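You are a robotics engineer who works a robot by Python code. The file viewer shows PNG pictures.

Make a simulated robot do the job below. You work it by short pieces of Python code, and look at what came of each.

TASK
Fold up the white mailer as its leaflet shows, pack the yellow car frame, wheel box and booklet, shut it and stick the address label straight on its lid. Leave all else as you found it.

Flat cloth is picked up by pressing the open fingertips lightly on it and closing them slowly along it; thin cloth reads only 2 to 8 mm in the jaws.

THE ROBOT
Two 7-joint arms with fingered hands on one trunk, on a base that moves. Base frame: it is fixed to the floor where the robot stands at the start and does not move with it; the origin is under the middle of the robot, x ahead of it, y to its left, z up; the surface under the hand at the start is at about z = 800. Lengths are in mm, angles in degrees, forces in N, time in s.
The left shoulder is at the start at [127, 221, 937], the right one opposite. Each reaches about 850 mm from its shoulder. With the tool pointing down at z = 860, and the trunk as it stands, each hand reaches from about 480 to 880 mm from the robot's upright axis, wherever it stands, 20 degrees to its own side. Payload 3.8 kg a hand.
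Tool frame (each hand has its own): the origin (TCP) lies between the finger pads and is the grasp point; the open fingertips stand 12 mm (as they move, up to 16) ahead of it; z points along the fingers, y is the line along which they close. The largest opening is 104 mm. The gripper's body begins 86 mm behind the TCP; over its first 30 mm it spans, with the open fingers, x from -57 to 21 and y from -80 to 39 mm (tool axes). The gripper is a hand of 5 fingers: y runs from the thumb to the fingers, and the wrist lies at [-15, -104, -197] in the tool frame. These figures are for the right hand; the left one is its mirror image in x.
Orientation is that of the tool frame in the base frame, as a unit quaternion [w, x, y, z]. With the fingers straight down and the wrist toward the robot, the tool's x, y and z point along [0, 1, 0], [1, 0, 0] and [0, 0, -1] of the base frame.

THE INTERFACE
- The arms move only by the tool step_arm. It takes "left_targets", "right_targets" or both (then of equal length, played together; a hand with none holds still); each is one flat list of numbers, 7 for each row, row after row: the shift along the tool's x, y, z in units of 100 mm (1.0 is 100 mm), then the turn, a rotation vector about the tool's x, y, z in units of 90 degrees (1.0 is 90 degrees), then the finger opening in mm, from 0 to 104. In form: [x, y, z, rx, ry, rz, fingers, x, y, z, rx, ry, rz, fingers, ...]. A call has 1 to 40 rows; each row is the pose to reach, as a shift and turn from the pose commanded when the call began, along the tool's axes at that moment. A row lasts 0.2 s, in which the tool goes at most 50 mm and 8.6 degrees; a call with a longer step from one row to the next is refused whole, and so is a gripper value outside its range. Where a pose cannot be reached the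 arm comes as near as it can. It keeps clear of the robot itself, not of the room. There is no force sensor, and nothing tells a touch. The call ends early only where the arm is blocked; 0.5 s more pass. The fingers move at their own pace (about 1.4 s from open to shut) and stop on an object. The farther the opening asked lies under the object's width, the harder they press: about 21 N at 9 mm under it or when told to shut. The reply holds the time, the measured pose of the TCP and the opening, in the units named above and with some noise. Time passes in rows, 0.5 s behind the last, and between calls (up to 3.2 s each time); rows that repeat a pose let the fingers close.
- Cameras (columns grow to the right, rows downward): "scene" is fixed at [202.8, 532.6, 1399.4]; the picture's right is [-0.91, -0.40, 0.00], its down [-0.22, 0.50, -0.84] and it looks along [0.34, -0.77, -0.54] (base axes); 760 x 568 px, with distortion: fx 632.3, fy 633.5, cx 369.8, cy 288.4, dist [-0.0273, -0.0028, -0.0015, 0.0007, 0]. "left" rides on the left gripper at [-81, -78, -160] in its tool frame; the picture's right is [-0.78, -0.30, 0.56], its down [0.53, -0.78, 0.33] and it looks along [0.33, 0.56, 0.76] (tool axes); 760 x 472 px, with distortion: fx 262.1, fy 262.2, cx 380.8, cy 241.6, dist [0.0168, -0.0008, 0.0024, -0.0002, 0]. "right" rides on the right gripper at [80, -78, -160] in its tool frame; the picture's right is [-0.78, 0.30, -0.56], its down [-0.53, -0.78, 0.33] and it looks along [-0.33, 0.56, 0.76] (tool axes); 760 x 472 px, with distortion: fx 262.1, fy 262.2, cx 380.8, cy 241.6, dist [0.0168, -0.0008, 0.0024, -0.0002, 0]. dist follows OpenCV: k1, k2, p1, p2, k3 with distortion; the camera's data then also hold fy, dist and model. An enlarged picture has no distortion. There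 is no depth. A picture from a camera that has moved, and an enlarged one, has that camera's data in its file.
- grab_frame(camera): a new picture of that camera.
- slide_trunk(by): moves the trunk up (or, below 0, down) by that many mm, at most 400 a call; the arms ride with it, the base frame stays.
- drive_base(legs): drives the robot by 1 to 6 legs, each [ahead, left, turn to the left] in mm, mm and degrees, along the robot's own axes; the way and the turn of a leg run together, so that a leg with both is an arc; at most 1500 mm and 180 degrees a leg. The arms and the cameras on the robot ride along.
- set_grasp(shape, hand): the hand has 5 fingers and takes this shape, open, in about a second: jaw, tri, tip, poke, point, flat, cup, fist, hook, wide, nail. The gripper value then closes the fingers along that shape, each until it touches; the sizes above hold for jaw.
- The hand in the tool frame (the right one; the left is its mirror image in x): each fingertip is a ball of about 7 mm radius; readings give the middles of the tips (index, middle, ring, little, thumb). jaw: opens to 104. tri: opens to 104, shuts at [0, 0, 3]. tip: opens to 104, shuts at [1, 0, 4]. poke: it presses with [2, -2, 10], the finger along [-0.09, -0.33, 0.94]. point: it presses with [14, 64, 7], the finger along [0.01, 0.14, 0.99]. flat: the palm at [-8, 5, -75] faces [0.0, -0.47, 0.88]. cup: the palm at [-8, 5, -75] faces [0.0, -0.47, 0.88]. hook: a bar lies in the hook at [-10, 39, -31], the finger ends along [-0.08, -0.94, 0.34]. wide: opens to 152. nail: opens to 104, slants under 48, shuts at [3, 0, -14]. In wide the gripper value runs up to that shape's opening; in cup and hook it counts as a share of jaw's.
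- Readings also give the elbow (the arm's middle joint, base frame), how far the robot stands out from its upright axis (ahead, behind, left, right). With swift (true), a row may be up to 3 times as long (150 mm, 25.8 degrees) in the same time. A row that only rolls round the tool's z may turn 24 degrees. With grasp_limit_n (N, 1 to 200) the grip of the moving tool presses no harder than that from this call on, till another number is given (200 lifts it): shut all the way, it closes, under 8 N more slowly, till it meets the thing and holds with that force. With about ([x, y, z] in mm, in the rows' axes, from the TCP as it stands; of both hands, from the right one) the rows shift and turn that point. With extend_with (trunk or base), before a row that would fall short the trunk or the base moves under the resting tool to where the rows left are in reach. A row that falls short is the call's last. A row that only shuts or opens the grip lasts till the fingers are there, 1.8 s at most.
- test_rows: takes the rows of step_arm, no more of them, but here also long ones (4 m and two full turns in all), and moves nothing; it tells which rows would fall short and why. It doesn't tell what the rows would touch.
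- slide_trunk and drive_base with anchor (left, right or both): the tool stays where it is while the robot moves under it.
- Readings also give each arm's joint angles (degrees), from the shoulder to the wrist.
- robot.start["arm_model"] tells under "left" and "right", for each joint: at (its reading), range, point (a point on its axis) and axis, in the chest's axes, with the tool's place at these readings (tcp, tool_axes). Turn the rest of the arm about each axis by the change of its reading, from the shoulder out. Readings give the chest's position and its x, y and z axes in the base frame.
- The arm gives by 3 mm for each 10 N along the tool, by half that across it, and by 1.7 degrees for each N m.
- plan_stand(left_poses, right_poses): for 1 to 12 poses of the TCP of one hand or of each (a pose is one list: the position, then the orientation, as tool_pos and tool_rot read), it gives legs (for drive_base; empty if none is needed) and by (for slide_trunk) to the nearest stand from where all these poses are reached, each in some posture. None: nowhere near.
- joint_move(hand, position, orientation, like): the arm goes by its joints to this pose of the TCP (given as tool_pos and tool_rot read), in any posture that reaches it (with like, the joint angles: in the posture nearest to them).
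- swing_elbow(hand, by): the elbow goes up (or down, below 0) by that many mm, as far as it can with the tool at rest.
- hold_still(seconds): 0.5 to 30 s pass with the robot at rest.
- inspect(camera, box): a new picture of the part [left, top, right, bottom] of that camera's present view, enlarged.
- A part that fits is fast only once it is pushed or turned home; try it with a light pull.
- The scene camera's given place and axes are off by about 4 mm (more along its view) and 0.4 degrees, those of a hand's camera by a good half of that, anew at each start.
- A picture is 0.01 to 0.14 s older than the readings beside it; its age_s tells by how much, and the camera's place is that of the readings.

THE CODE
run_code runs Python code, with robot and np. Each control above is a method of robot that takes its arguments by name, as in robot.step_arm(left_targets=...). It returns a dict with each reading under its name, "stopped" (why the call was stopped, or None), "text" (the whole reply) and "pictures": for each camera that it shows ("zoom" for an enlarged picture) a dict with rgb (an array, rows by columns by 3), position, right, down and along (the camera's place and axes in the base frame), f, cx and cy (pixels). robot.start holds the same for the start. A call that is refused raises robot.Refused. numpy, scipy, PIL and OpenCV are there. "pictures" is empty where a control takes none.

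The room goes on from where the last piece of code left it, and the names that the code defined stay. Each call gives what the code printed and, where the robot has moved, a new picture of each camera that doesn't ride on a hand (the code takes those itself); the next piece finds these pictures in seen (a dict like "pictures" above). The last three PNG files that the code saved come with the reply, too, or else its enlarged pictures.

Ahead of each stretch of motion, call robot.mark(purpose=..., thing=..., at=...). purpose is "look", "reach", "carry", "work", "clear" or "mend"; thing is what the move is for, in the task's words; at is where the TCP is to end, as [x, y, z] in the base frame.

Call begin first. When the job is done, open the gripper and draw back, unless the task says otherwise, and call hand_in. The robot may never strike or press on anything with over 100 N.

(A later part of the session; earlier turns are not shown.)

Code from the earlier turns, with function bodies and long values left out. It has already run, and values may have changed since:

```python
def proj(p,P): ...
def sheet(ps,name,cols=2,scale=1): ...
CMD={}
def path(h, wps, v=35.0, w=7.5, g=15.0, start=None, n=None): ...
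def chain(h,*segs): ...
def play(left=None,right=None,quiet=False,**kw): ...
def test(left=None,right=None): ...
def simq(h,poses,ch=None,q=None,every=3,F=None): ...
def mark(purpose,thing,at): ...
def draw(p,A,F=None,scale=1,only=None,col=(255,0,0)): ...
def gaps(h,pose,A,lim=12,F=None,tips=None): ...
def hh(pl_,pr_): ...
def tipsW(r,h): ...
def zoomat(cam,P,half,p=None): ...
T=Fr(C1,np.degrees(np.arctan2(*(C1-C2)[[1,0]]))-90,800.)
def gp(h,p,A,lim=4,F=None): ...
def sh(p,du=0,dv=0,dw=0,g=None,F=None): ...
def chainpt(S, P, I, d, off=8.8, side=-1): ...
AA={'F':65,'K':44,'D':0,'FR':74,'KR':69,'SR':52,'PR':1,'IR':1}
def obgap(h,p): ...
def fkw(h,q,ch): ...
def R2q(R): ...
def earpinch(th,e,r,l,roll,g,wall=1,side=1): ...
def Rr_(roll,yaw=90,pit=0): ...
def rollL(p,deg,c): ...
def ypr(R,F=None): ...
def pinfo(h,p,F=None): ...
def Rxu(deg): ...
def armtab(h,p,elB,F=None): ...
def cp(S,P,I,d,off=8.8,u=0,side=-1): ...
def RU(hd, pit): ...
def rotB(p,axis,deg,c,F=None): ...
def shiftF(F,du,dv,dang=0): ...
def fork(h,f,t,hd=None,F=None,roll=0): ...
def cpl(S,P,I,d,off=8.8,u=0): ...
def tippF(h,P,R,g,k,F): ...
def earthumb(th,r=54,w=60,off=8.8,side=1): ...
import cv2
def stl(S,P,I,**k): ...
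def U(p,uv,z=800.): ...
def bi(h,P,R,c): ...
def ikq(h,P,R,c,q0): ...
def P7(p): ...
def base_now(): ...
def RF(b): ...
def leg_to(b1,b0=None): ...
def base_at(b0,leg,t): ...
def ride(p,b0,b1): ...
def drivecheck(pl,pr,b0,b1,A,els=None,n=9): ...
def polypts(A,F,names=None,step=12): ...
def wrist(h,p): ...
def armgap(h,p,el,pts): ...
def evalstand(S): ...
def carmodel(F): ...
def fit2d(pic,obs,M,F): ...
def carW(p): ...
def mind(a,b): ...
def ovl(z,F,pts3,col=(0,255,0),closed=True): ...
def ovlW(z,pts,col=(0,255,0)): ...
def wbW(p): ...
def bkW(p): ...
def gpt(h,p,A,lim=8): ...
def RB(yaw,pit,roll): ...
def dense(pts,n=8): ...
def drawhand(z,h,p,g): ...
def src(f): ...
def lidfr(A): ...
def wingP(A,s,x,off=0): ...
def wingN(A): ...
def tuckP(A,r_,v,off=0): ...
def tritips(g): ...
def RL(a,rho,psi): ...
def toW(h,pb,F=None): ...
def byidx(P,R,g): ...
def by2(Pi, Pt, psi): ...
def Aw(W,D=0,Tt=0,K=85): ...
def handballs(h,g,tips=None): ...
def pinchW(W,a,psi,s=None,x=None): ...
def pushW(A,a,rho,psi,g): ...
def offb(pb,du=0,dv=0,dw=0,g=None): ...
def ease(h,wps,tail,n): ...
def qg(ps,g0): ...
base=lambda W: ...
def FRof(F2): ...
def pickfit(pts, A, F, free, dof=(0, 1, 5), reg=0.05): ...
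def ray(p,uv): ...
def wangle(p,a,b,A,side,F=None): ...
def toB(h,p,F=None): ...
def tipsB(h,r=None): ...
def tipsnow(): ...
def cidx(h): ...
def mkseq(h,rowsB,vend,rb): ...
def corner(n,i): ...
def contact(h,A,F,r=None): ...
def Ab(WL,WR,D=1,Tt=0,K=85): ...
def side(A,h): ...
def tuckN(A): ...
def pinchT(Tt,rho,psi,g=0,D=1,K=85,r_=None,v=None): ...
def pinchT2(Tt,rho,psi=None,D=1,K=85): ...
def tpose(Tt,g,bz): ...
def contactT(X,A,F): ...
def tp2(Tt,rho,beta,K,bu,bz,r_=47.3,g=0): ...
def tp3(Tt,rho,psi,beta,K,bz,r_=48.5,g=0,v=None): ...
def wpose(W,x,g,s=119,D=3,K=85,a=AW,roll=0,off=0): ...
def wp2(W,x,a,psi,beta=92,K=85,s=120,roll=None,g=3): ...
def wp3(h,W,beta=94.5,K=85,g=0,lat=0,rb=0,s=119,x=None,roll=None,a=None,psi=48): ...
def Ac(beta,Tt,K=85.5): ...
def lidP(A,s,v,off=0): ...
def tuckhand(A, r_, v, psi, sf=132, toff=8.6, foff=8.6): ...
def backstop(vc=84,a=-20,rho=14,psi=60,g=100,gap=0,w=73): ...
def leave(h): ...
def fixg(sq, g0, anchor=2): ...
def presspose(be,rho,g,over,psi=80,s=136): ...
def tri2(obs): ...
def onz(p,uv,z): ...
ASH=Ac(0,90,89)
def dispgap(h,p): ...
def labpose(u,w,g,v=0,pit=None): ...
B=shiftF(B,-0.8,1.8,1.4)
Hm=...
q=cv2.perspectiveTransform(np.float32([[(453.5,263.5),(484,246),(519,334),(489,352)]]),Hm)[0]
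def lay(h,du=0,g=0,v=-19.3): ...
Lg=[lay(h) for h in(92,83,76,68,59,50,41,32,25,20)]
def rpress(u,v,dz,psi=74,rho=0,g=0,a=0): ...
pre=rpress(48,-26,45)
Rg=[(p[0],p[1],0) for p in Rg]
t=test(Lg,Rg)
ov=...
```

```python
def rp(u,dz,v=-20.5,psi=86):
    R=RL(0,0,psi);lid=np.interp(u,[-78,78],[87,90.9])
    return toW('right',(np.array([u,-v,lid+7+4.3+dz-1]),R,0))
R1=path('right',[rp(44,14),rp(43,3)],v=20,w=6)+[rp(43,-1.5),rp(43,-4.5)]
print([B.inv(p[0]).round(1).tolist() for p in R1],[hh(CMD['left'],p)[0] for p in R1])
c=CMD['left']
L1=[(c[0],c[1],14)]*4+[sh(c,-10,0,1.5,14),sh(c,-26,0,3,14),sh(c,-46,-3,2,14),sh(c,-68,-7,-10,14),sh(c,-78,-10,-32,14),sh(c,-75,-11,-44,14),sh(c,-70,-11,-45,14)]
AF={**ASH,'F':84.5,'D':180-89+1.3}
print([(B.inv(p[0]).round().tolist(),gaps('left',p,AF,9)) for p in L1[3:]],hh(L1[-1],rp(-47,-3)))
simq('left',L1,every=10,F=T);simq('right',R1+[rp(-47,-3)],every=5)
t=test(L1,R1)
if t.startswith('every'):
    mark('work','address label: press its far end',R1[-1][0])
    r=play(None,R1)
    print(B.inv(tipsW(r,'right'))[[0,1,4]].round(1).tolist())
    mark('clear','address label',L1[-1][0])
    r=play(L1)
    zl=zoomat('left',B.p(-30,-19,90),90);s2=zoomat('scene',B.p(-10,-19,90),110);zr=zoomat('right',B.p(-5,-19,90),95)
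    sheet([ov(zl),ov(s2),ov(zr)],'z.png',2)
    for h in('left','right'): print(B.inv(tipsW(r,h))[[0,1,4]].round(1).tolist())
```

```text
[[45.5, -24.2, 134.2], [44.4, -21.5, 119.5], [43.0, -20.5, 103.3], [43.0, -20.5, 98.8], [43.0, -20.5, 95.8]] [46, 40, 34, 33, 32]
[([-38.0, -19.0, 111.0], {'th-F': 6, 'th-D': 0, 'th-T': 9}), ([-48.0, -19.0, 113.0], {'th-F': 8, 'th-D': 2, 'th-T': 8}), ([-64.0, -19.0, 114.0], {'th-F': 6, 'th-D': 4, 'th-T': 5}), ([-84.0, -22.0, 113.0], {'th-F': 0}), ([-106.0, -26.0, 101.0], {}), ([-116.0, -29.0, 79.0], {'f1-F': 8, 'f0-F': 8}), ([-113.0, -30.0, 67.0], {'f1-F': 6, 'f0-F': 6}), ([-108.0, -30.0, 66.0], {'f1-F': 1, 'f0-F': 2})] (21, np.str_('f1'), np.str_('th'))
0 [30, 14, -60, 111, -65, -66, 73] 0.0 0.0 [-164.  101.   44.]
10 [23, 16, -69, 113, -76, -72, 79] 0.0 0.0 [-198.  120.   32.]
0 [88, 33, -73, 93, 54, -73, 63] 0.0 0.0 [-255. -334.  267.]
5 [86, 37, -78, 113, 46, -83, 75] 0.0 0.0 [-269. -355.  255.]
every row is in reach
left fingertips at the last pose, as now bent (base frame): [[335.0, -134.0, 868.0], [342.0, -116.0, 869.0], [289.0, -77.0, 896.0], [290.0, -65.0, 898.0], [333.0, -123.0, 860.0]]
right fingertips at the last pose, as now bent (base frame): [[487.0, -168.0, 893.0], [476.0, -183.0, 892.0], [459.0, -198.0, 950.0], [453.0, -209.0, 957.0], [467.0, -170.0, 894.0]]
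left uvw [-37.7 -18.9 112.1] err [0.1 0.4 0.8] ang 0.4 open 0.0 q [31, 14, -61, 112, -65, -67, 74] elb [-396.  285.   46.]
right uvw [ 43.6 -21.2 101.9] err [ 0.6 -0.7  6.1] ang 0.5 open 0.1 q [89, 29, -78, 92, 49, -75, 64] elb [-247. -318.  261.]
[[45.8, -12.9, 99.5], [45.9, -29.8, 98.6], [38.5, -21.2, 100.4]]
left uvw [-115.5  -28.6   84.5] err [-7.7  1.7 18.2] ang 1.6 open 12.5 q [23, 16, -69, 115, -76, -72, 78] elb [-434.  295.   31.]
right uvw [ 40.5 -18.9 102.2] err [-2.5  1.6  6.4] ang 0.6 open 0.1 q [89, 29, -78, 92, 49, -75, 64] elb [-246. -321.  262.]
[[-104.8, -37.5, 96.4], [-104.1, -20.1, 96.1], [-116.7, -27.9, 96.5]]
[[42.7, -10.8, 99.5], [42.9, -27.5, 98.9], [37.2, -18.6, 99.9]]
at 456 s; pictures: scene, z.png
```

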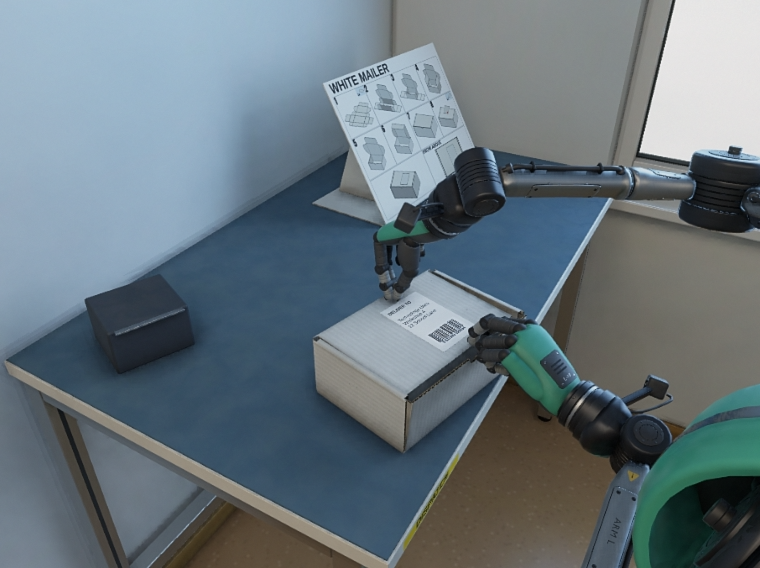

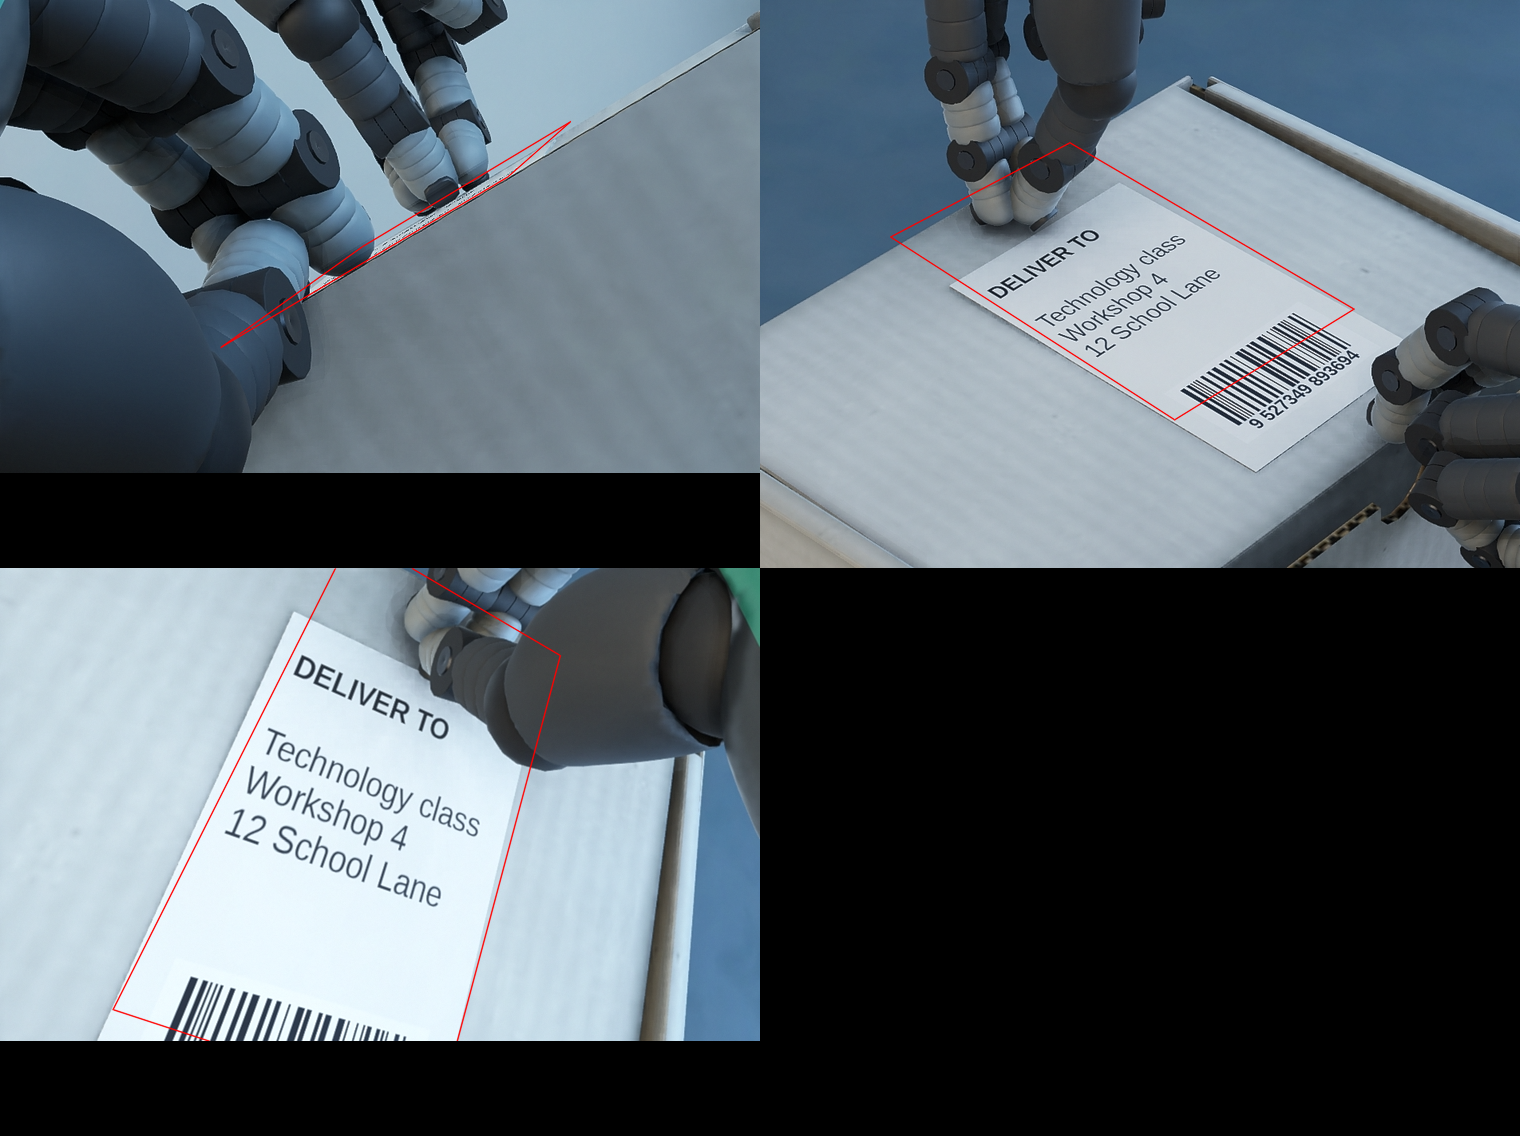

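```python
c=CMD['left']
L2=[sh(c,-4,1,20),sh(c,-6,1,40),sh(c,-8,1,60),sh(c,-12,1,72)]
mark('mend','white mailer: take the hand off its front edge',L2[-1][0])
r=play(L2)
sc=zoomat('scene',B.p(-30,0,60),175);zl=zoomat('left',B.p(-90,-10,85),130);zr=zoomat('right',B.p(-60,0,90),170)
sheet([sc,zl,zr],'z.png',2)
for h in('left','right'): print(B.inv(tipsW(r,h))[[0,1,4]].round(1).tolist())
```

```text
left uvw [-121.6  -28.   139.5] err [-1.8  1.3  1.2] ang 0.3 open 51.8 q [24, 14, -67, 124, -71, -74, 66] elb [-429.  283.   32.]
right uvw [ 41.3 -20.8  96.8] err [-1.7 -0.3  1. ] ang 0.3 open 0.1 q [89, 29, -78, 92, 49, -75, 64] elb [-246. -321.  262.]
[[-111.5, -35.6, 149.3], [-110.8, -20.0, 150.7], [-138.0, -33.8, 101.6]]
[[43.5, -12.7, 94.1], [41.5, -29.5, 93.3], [37.9, -20.4, 94.5]]
at 458 s; pictures: scene, z.png
```

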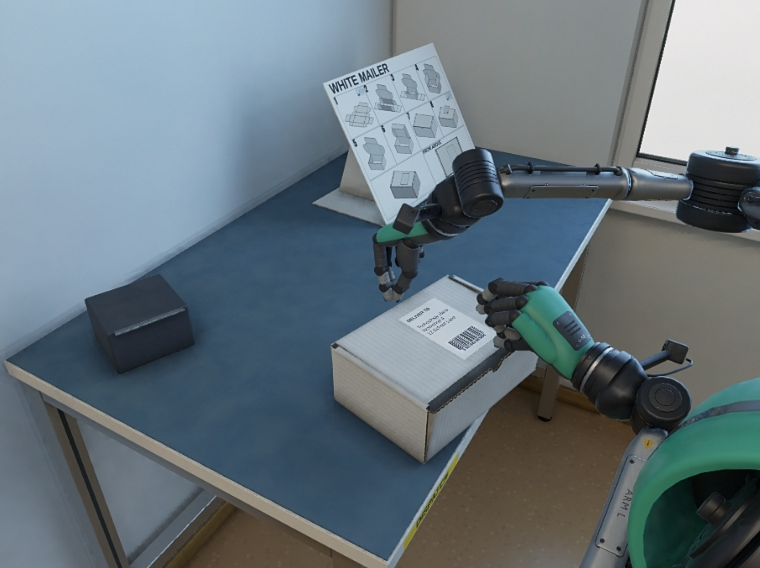

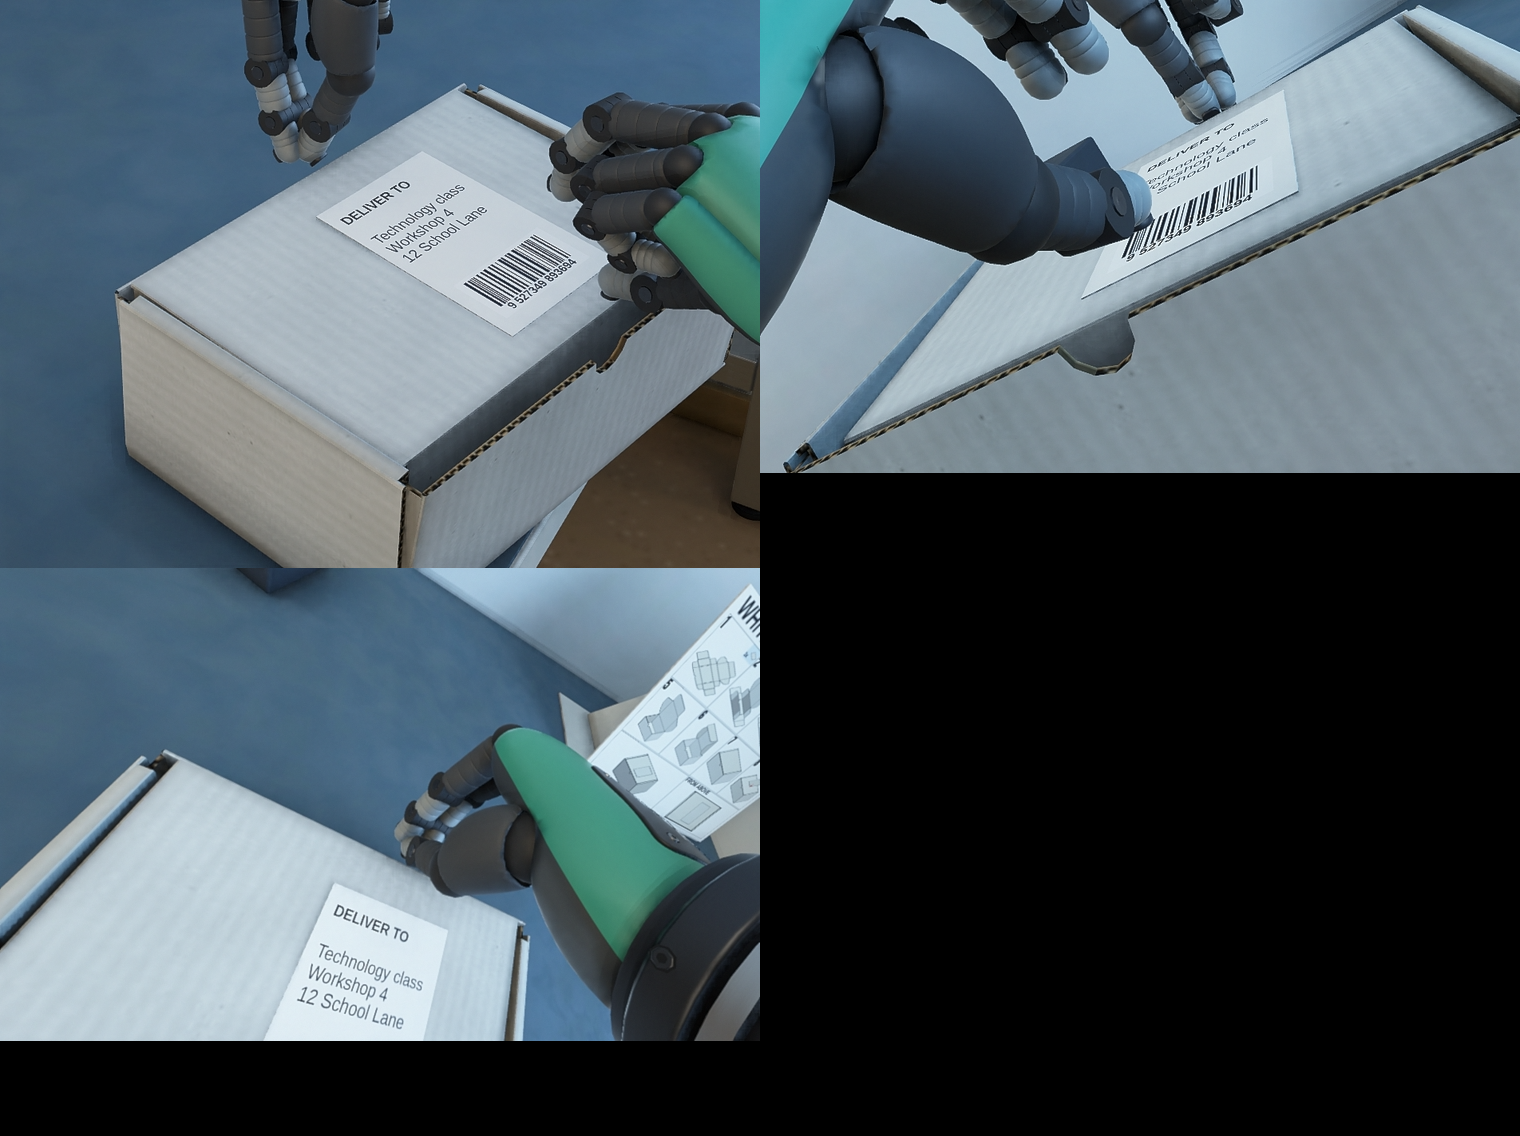

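```python
obs={'lid BL':[(sc,(134,288)),(zr,(178,191))],'lid BR':[(sc,(459,91)),(zr,(516,361))],'K top L':[(sc,(121,289)),(zr,(165,183))],'K top R':[(sc,(465,84)),(zr,(525,354))],'S top BL':[(sc,(118,299)),(zr,(143,189))],
'lid FL':[(sc,(404,461)),(zl,(85,440))],'notchL':[(sc,(594,364)),(zl,(297,349))],'notchR':[(sc,(630,335)),(zl,(372,314))],
'lab FL':[(sc,(317,216)),(zr,(335,315))],'lab FR':[(sc,(420,151)),(zr,(448,361)),(zl,(523,89))],'lab NL':[(sc,(513,335)),(zl,(322,297))]}
XB={}
for k,v in obs.items():
    X_,e=tri2(v);XB[k]=X_;print(k,B.inv(X_).round(1),e)
for k,uv,z in(('base BL',(128,455),800),('S top FL',(401,488),889),('F top L',(424,494),888),('base FR',(724,364),801)): XB[k]=onz(sc,uv,z);print(k,B.inv(XB[k]).round(1))
print('lab NR',B.inv(onz(zl,(537,190),886.5)).round(1))
print({h:v[[0,1,4]].round().tolist() for h,v in tipsnow().items()})
```

```text
lid BL [ 19.8 109.5  89.7] [2.5, 2.5]
lid BR [  23.5 -113.3   93.6] [1.0, 1.0]
K top L [ 20.3 115.6  91.7] [1.8, 1.8]
K top R [  34.3 -130.3   85.1] [0.4, 0.4]
S top BL [ 14.4 120.8  91.5] [0.5, 0.5]
lid FL [-134.6   98.7   83.6] [1.1, 1.1]
notchL [-149.8   -0.5   87.3] [0.5, 0.5]
notchR [-149.7  -25.    88.2] [0.1, 0.1]
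lab FL [ 0.6 13.1 89.5] [0.7, 0.7]
lab FR [  5.2 -63.6  88.3] [0.3, 0.5, 0.2]
lab NL [-113.1    7.4   84.4] [0.0, 0.0]
base BL [ 13.1 119.5   0. ]
S top FL [-146.3  113.8   89. ]
F top L [-153.8  109.    88. ]
base FR [-136.7 -133.4    1. ]
lab NR [-115.3  -69.3   86.5]
{'left': [[-110.0, -37.0, 149.0], [-110.0, -21.0, 150.0], [-130.0, -31.0, 113.0]], 'right': [[45.0, -11.0, 94.0], [42.0, -29.0, 94.0], [39.0, -19.0, 95.0]]}
at 458 s; pictures: scene
```

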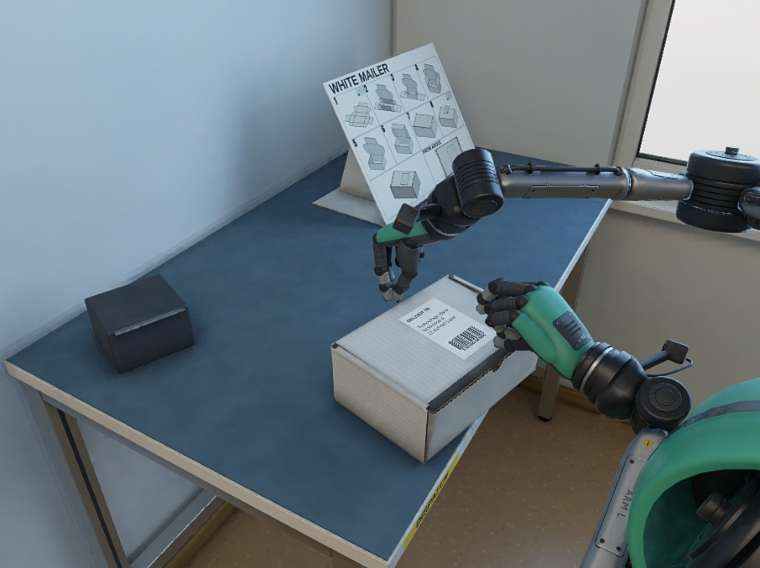

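```python
B_lab=B
B=shiftF(B,-60.5,-8,2.5)
print([T.inv(B.p(u,v,0)).round().tolist() for u,v in((0,0),(-80,125),(-80,-125))],[T.inv(B.p(u+100,v,0)).round().tolist() for u,v in((0,0),(-80,125),(-80,-125))])
AN={**AA,'F':83.5,'K':86,'D':96.2,'T':88,'WL':90,'WR':90}
def lpush(u,w,v=2,pit=55): return (B.p(u,v,w),B.ori(0,pit),0)
print(B.inv(CMD['left'][0]),B.inv(CMD['right'][0]))
Lm=chain('left',([lpush(-100,140,-10,57),lpush(-122,122,-4)],dict(v=22)),([lpush(-122,85,0),lpush(-114,62)],dict(v=22)))
Lm=[(p[0],p[1],0) for p in Lm]
print([(B.inv(p[0]).round().tolist(),gaps('left',p,AN,14)) for p in Lm]);simq('left',Lm,every=2)
def rstop(u,w=80,v=2): return toW('right',(np.array([u,-v,w]),RL(0,6,80),0))
Rm=path('right',[(B.p(135,-8,100),CMD['right'][1],0),rstop(197)],v=22)
print([gaps('right',p,AN,14) for p in Rm]);simq('right',Rm,every=9)
B2=shiftF(B,100,0,0);AS={**AN,'F':90,'K':90,'D':92}
print(gaps('right',Rm[-1],AS,10,F=B2),gaps('left',lpush(4,62),AS,10,F=B2))
test(Lm,Rm)
```

```text
[[73.0, -279.0, 0.0], [27.0, -138.0, 0.0], [-36.0, -380.0, 0.0]] [[169.0, -304.0, 0.0], [123.0, -163.0, 0.0], [61.0, -405.0, 0.0]]
[-60.18930329 -18.69237046 138.3       ] [102.85624859 -17.00270936  95.825     ]
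[([-77.0, -15.0, 139.0], {}), ([-94.0, -11.0, 140.0], {}), ([-109.0, -8.0, 133.0], {}), ([-122.0, -4.0, 122.0], {}), ([-122.0, -2.0, 102.0], {}), ([-121.0, 0.0, 81.0], {}), ([-114.0, 2.0, 62.0], {'f1-F': 11, 'f0-F': 11})]
0 [22, 13, -69, 126, -72, -77, 64] 0.0 0.0 [-364.  304.   30.]
2 [19, 13, -72, 129, -75, -81, 62] 0.0 0.0 [-383.  305.   26.]
4 [16, 16, -74, 128, -77, -81, 67] 0.0 0.0 [-396.  322.   26.]
6 [16, 19, -74, 123, -78, -80, 74] 0.0 0.0 [-397.  335.   29.]
[{}, {}, {}, {}, {}]
0 [89, 26, -78, 86, 49, -74, 62] 0.0 0.0 [-193. -288.  265.]
4 [90, 10, -73, 50, 61, -64, 41] 0.0 0.0 [-171. -212.  266.]
{'th-K': -3, 'th-D': -3} {'f1-F': 0, 'f0-F': 0, 'th-F': 9, 'f1-D': 7, 'f0-D': 9, 'f1-T': 3, 'f0-T': 3}
every row is in reach
left fingertips at the last pose, as now bent (base frame): [[288.0, -91.0, 872.0], [294.0, -76.0, 873.0], [242.0, -38.0, 889.0], [241.0, -26.0, 891.0], [269.0, -77.0, 838.0]]
right fingertips at the last pose, as now bent (base frame): [[576.0, -182.0, 879.0], [568.0, -197.0, 877.0], [560.0, -224.0, 942.0], [555.0, -236.0, 945.0], [568.0, -188.0, 880.0]]
at 458 s; pictures: scene
```

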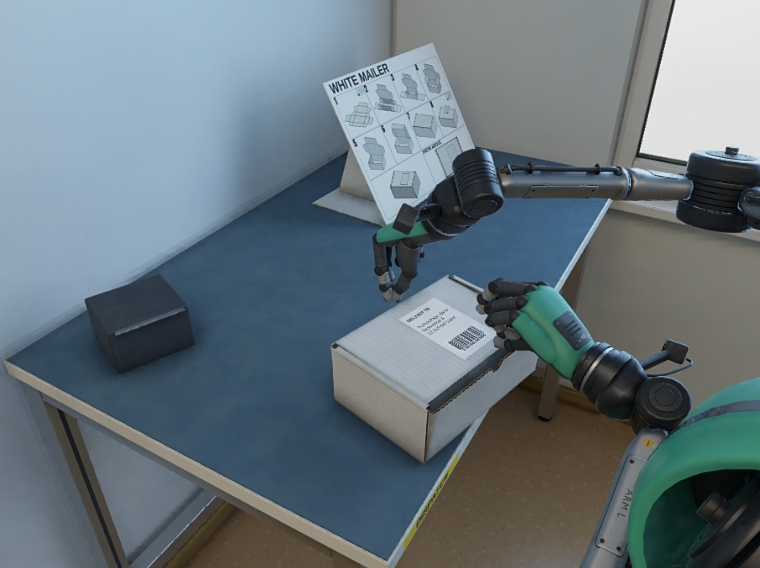

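```python
Rm=path('right',[(B.p(135,-8,100),CMD['right'][1],0),rstop(200)],v=20)
mark('mend','white mailer: push it back onto the table',Lm[-1][0])
r=play(Lm,Rm,grasp_limit_n=200)
sc=zoomat('scene',B.p(-20,0,60),190);zl=zoomat('left',B.p(-90,0,65),80)
sheet([dict(p,rgb=draw(p,AN,B,only=['D','F','SL'])) for p in(sc,zl)],'z.png',2)
for h in('left','right'): print(B.inv(tipsW(r,h))[[0,1,4]].round(1).tolist())
```

```text
left uvw [-114.4    1.8   62. ] err [-0.4 -0.2  0. ] ang 0.3 open 0.0 q [16, 19, -74, 123, -78, -80, 74] elb [-392.  335.   29.]
right uvw [201.1   2.3  81.1] err [1.1 0.3 1.1] ang 0.2 open 0.1 q [90, 9, -72, 48, 60, -64, 40] elb [-170. -208.  266.]
[[-109.7, -7.0, 61.4], [-113.0, 11.2, 60.8], [-113.6, 2.0, 63.3]]
[[201.9, 11.8, 80.0], [199.7, -7.1, 77.9], [202.2, 2.3, 81.1]]
at 460 s; pictures: scene, z.png
```

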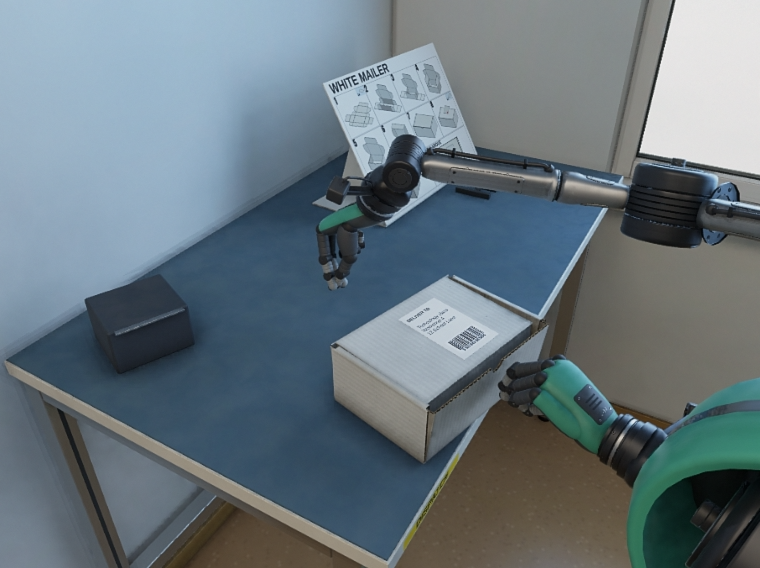

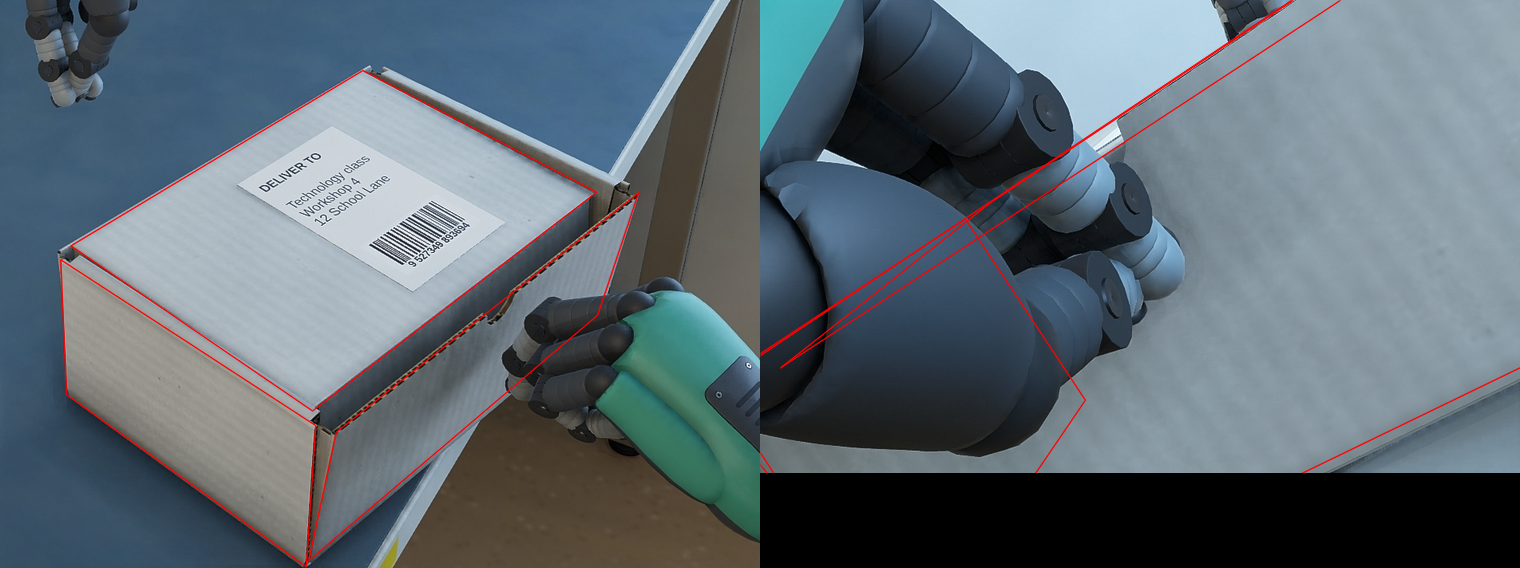

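```python
Lm=[lpush(u,62) for u in(-104,-96,-84,-68,-51,-34,-18,-5,4,11,16)]
t=test(Lm)
if t.startswith('every'):
    mark('mend','white mailer: push it back and square its walls',Lm[-1][0])
    r=play(Lm)
    B2=shiftF(B,106,0,0)
    sc=zoomat('scene',B2.p(0,0,60),190);zr=zoomat('right',B2.p(0,0,90),150)
    sheet([dict(p,rgb=draw(p,{**AS,'F':87,'K':88,'D':94},B2,only=['D','F','SL'])) for p in(sc,zr)],'z.png',2)
    for h in('left','right'): print(B.inv(tipsW(r,h))[[0,1,4]].round(1).tolist())
```

```text
every row is in reach
left fingertips at the last pose, as now bent (base frame): [[403.0, -136.0, 862.0], [406.0, -117.0, 861.0], [358.0, -83.0, 893.0], [359.0, -71.0, 896.0], [403.0, -126.0, 865.0]]
left uvw [14.3  1.2 62.6] err [-1.7 -0.8  0.6] ang 0.4 open 0.0 q [27, 15, -61, 110, -64, -68, 76] elb [-338.  316.   36.]
right uvw [200.9   2.3  81.7] err [0.9 0.3 1.7] ang 0.2 open 0.1 q [90, 9, -72, 48, 60, -64, 40] elb [-170. -205.  266.]
[[18.2, -7.3, 60.5], [8.3, 11.0, 57.6], [16.6, 1.4, 67.0]]
[[206.7, 8.8, 77.3], [199.6, -7.0, 78.5], [204.1, 2.0, 82.1]]
at 463 s; pictures: scene, z.png
```

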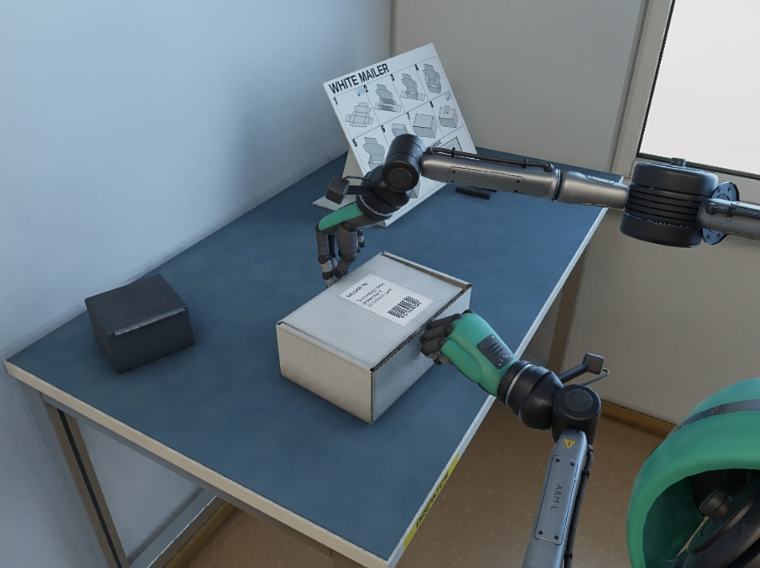

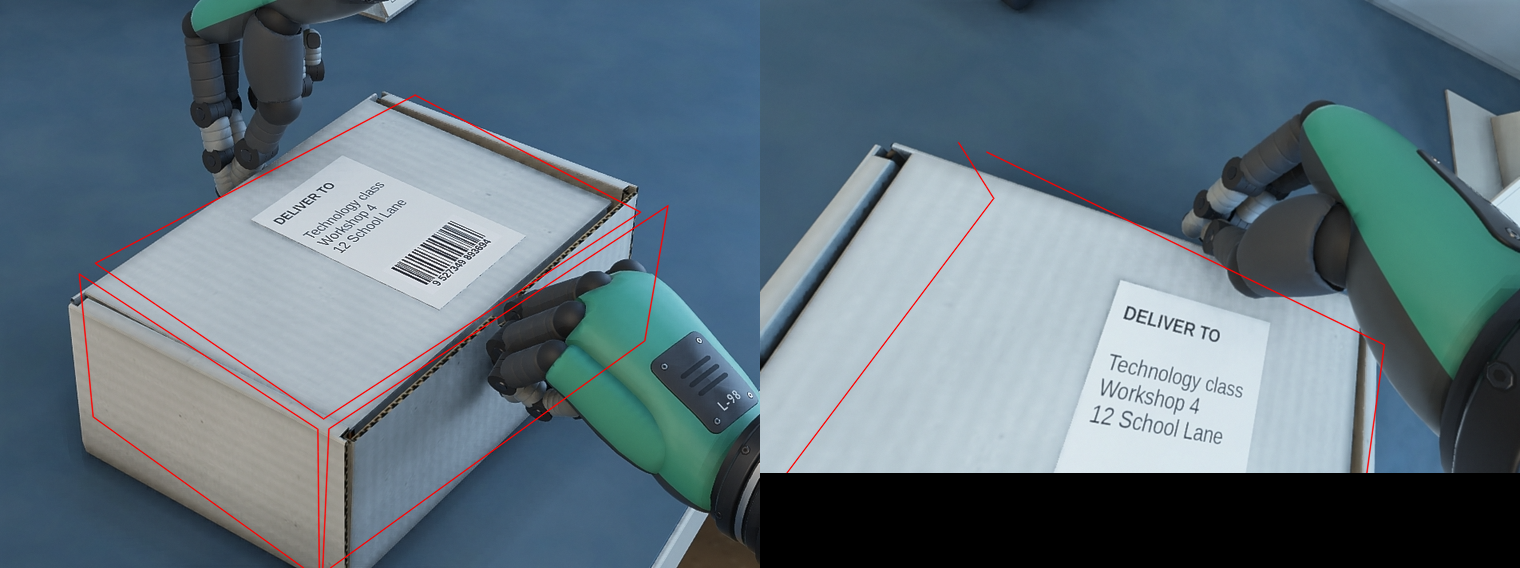

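```python
obs={'lid BL':[(sc,(87,295)),(zr,(149,154))],'K top L':[(sc,(73,299)),(zr,(133,144))],'S top BL':[(sc,(69,306)),(zr,(116,146))],'lab FL':[(sc,(251,220)),(zr,(359,280))],'lab FR':[(sc,(343,155)),(zr,(511,323))]}
XB={}
for k,v in obs.items():
    X_,e=tri2(v);XB[k]=X_;print(k,B.inv(X_).round(1),e)
for k,uv,z in(('base BL',(84,450),800),('S top FL',(343,440),890),('F top L',(352,439),889.5),('F top R',(637,193),889.5),('K top R',(376,94),890),('S top BR',(386,92),890),('lab NL',(440,309),886),('lab NR',(526,235),886),('lid FR',(619,195),885)): XB[k]=onz(sc,uv,z);print(k,B.inv(XB[k]).round(1))
zs=[zoomat('scene',B.p(55,140,45),110),zoomat('left',B.p(25,-60,60),130)];sheet(zs,'z.png',2)
```

```text
lid BL [172.1 133.5  90.4] [1.9, 1.9]
K top L [173.3 140.4  90.9] [1.5, 1.5]
S top BL [170.3 144.7  90.5] [1.1, 1.1]
lab FL [162.   36.4  90.1] [0.8, 0.8]
lab FR [173.4 -41.7  88.7] [0.1, 0.1]
base BL [171.3 142.6   0. ]
S top FL [ 12.1 122.2  90. ]
F top L [ 10.3 118.6  89.5]
F top R [  40.  -119.6   89.5]
K top R [203.9 -98.7  90. ]
S top BR [ 201.5 -104.2   90. ]
lab NL [48.4 20.7 86. ]
lab NR [ 59.1 -54.8  86. ]
lid FR [  49.4 -117.5   85. ]
at 465 s; pictures: z.png
```

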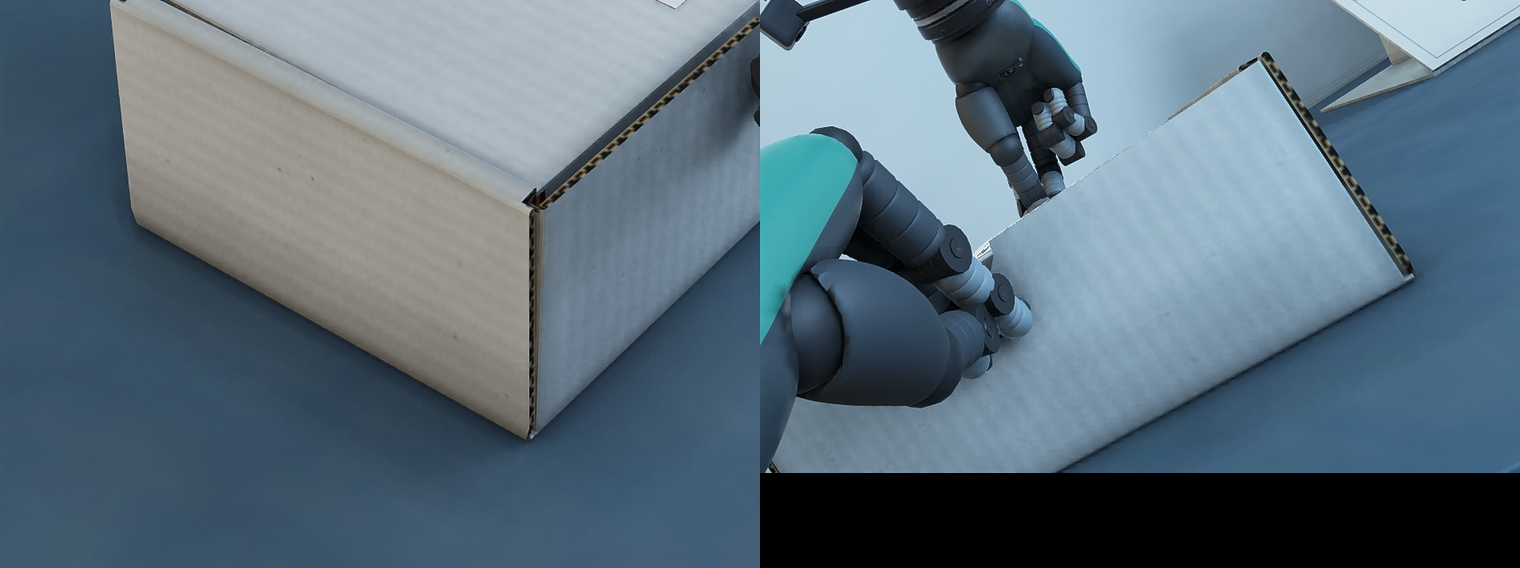

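```python
B=shiftF(B,106.9,10.2,7.5)
AS={**AA,'F':89,'K':89,'D':93.2,'T':88,'WL':90,'WR':90}
def rw(u,v,dz,rho=8,psi=84):
    lid=np.interp(u,[-73,78],[85.2,91])
    return toW('right',(np.array([u+1,-v,lid+7+3.2+dz]),RL(0,rho,psi),0))
c=CMD['right'];print(B.inv(c[0]),B.inv(CMD['left'][0]))
V0=-20.4
R1=[sh(c,5,0,4),sh(c,4,-2,22)]+path('right',[rw(78,V0+2,18),rw(52,V0,9)],start=sh(c,4,-2,22),v=20)+[rw(50,V0,0),rw(49,V0,-3.5)]+[rw(u,V0,-3.5) for u in(38,22,5,-12,-28,-42,-50)]
print([(B.inv(p[0]).round().tolist(),hh(CMD['left'],p)[0]) for p in R1]);simq('right',R1,every=6)
t=test(None,R1)
if t.startswith('every') and min(hh(CMD['left'],p)[0] for p in R1)>6:
    mark('work','address label: rub it down',R1[-1][0])
    r=play(None,R1)
    sc=zoomat('scene',B.p(0,0,70),150);zr=zoomat('right',B.p(0,-10,90),130)
    tgt=np.array([[58.5,17.6,90.3],[58.5,-58.4,90.3],[-56.5,-58.4,85.8],[-56.5,17.6,85.8]])
    sheet([ov(sc,tgt),ov(zr,tgt)],'z.png',2)
    for h in('left','right'): print(B.inv(tipsW(r,h))[[0,1,4]].round(1).tolist())
```

```text
[ 91.23320182 -20.28183636  80.        ] [-91.19265268   3.73498301  62.        ]
[([96.0, -20.0, 84.0], 143), ([95.0, -22.0, 102.0], 150), ([84.0, -20.0, 114.0], 143), ([69.0, -19.0, 115.0], 130), ([53.0, -20.0, 109.0], 114), ([51.0, -20.0, 100.0], 110), ([50.0, -20.0, 97.0], 108), ([39.0, -20.0, 96.0], 98), ([23.0, -20.0, 96.0], 83), ([6.0, -20.0, 95.0], 67), ([-11.0, -20.0, 94.0], 53), ([-27.0, -20.0, 94.0], 40), ([-41.0, -20.0, 93.0], 29), ([-49.0, -20.0, 93.0], 22)]
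0 [90, 8, -72, 46, 61, -64, 39] 0.0 0.0 [-302. -173.  269.]
6 [90, 16, -73, 63, 62, -71, 37] 0.0 0.0 [-314. -212.  268.]
12 [86, 31, -73, 93, 59, -76, 52] 0.0 0.0 [-354. -280.  253.]
13 [85, 32, -73, 95, 59, -77, 53] 0.0 0.0 [-358. -284.  253.]
every row is in reach
right fingertips at the last pose, as now bent (base frame): [[440.0, -148.0, 892.0], [433.0, -167.0, 892.0], [434.0, -190.0, 957.0], [431.0, -202.0, 961.0], [442.0, -158.0, 895.0]]
left uvw [-92.6   3.8  62.8] err [-1.4  0.1  0.8] ang 0.4 open 0.0 q [28, 16, -62, 110, -64, -69, 77] elb [-397.  363.   42.]
right uvw [-48.2 -20.4  97.7] err [ 0.8 -0.   4.9] ang 0.7 open 0.1 q [87, 33, -75, 95, 60, -76, 53] elb [-357. -288.  258.]
[[-90.8, -0.4, 60.6], [-99.0, 14.5, 56.8], [-90.0, 6.9, 69.1]]
[[-46.6, -11.8, 94.5], [-51.4, -30.7, 97.3], [-42.6, -20.4, 98.7]]
at 471 s; pictures: scene, z.png
```

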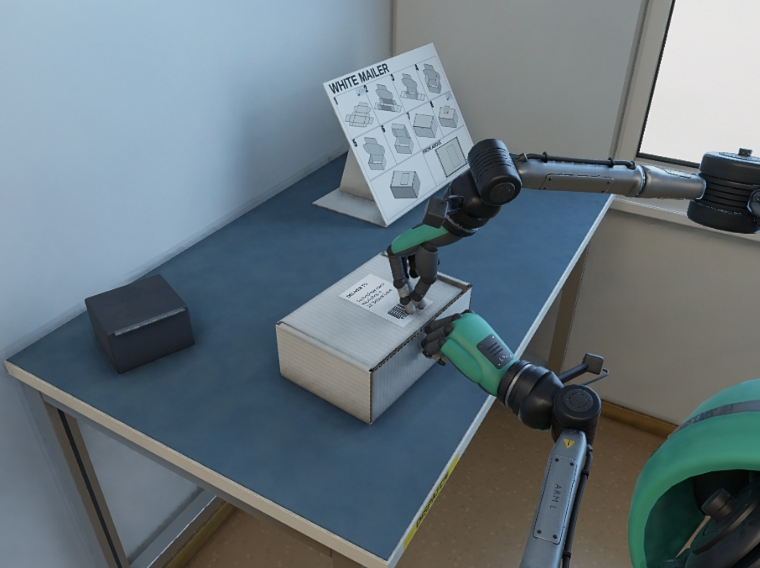

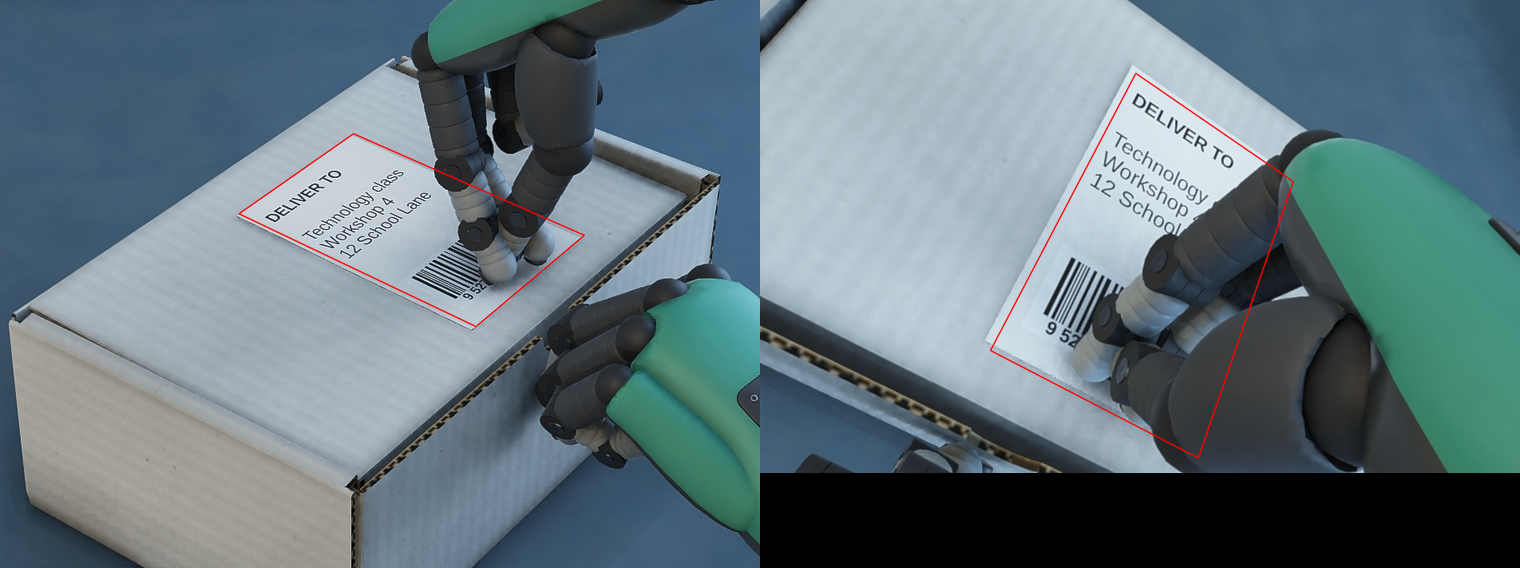

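```python
wp=[(-49,V0+10),(-46,V0+20),(-28,V0+21),(-8,V0+21),(12,V0+21),(32,V0+21),(48,V0+20),(51,V0+5),(51,V0-12),(48,V0-26),(32,V0-27),(12,V0-27),(-8,V0-27),(-28,V0-27),(-44,V0-27),(-50,V0-27)]
R1=[rw(u,v,-3) for u,v in wp]
print(min(hh(CMD['left'],p)[0] for p in R1))
e=R1[-1]
R2=[sh(e,0,0,8),sh(e,0,-4,30),sh(e,-4,-22,58,40),sh(e,-10,-52,82,70),sh(e,-16,-86,100,96),sh(e,-20,-110,108,96)]
c=CMD['left']
L2=[sh(c,-5,0,0),sh(c,-20,2,2),sh(c,-42,14,14,30),sh(c,-56,40,38,60),sh(c,-62,72,62,96),sh(c,-64,96,76,96)]
print([gaps('left',p,AS,20) for p in L2],[gaps('right',p,AS,20) for p in R2],min(hh(a,b)[0] for a,b in zip(L2,R2)))
simq('left',L2,every=5,F=T)
t=test([c]*len(R1)+L2,R1+R2)
if t.startswith('every'):
    mark('work','address label: rub it down',R1[-1][0])
    r=play(None,R1)
    mark('clear','white mailer',R2[-1][0])
    r=play(L2,R2)
    sc=zoomat('scene',B.p(0,0,55),165);zr=zoomat('right',B.p(0,0,90),150);zl=zoomat('left',B.p(-30,0,70),160);s3=zoomat('scene',B.p(0,-20,88),75)
    sheet([sc,s3,zl,zr],'z.png',2)
```

```text
16
[{'f1-F': -2, 'f0-F': 1, 'th-F': 9, 'f1-D': 7, 'f0-D': 12, 'f1-T': 4, 'f0-T': 6, 'th-T': 14}, {'f1-F': 13, 'f0-F': 15, 'f1-T': 19}, {}, {}, {}, {}] [{'th-F': 16, 'f1-D': 1, 'f0-D': 3, 'th-D': 5, 'th-T': 14}, {}, {}, {}, {}, {}] 44
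0 [28, 16, -62, 110, -64, -70, 77] 0.0 0.0 [-173.  112.   41.]
5 [20, 32, -58, 140, -59, -76, 66] 0.0 0.0 [-188.  203.   58.]
every row is in reach
left fingertips at the last pose, as now bent (base frame): [[362.0, -22.0, 937.0], [358.0, -5.0, 933.0], [318.0, 26.0, 972.0], [318.0, 39.0, 974.0], [365.0, -15.0, 946.0]]
right fingertips at the last pose, as now bent (base frame): [[390.0, -280.0, 999.0], [382.0, -296.0, 1002.0], [384.0, -319.0, 1065.0], [380.0, -331.0, 1069.0], [392.0, -289.0, 1003.0]]
left uvw [-91.2   4.7  63.9] err [-0.1  1.   1.9] ang 0.3 open 0.0 q [28, 16, -62, 110, -64, -69, 77] elb [-395.  361.   42.]
right uvw [-48.4 -46.9  96.5] err [0.6 0.5 3.2] ang 0.2 open 0.1 q [86, 36, -73, 96, 61, -75, 50] elb [-371. -299.  259.]
left uvw [-156.2  101.   138. ] err [-1.   1.3  0. ] ang 0.4 open 45.6 q [19, 32, -58, 140, -59, -75, 66] elb [-428.  450.   56.]
right uvw [ -69.4 -158.   202.7] err [-0.4 -0.6  1.4] ang 0.1 open 54.0 q [93, 49, -64, 96, 75, -83, 36] elb [-416. -344.  298.]
at 476 s; pictures: scene, z.png
```

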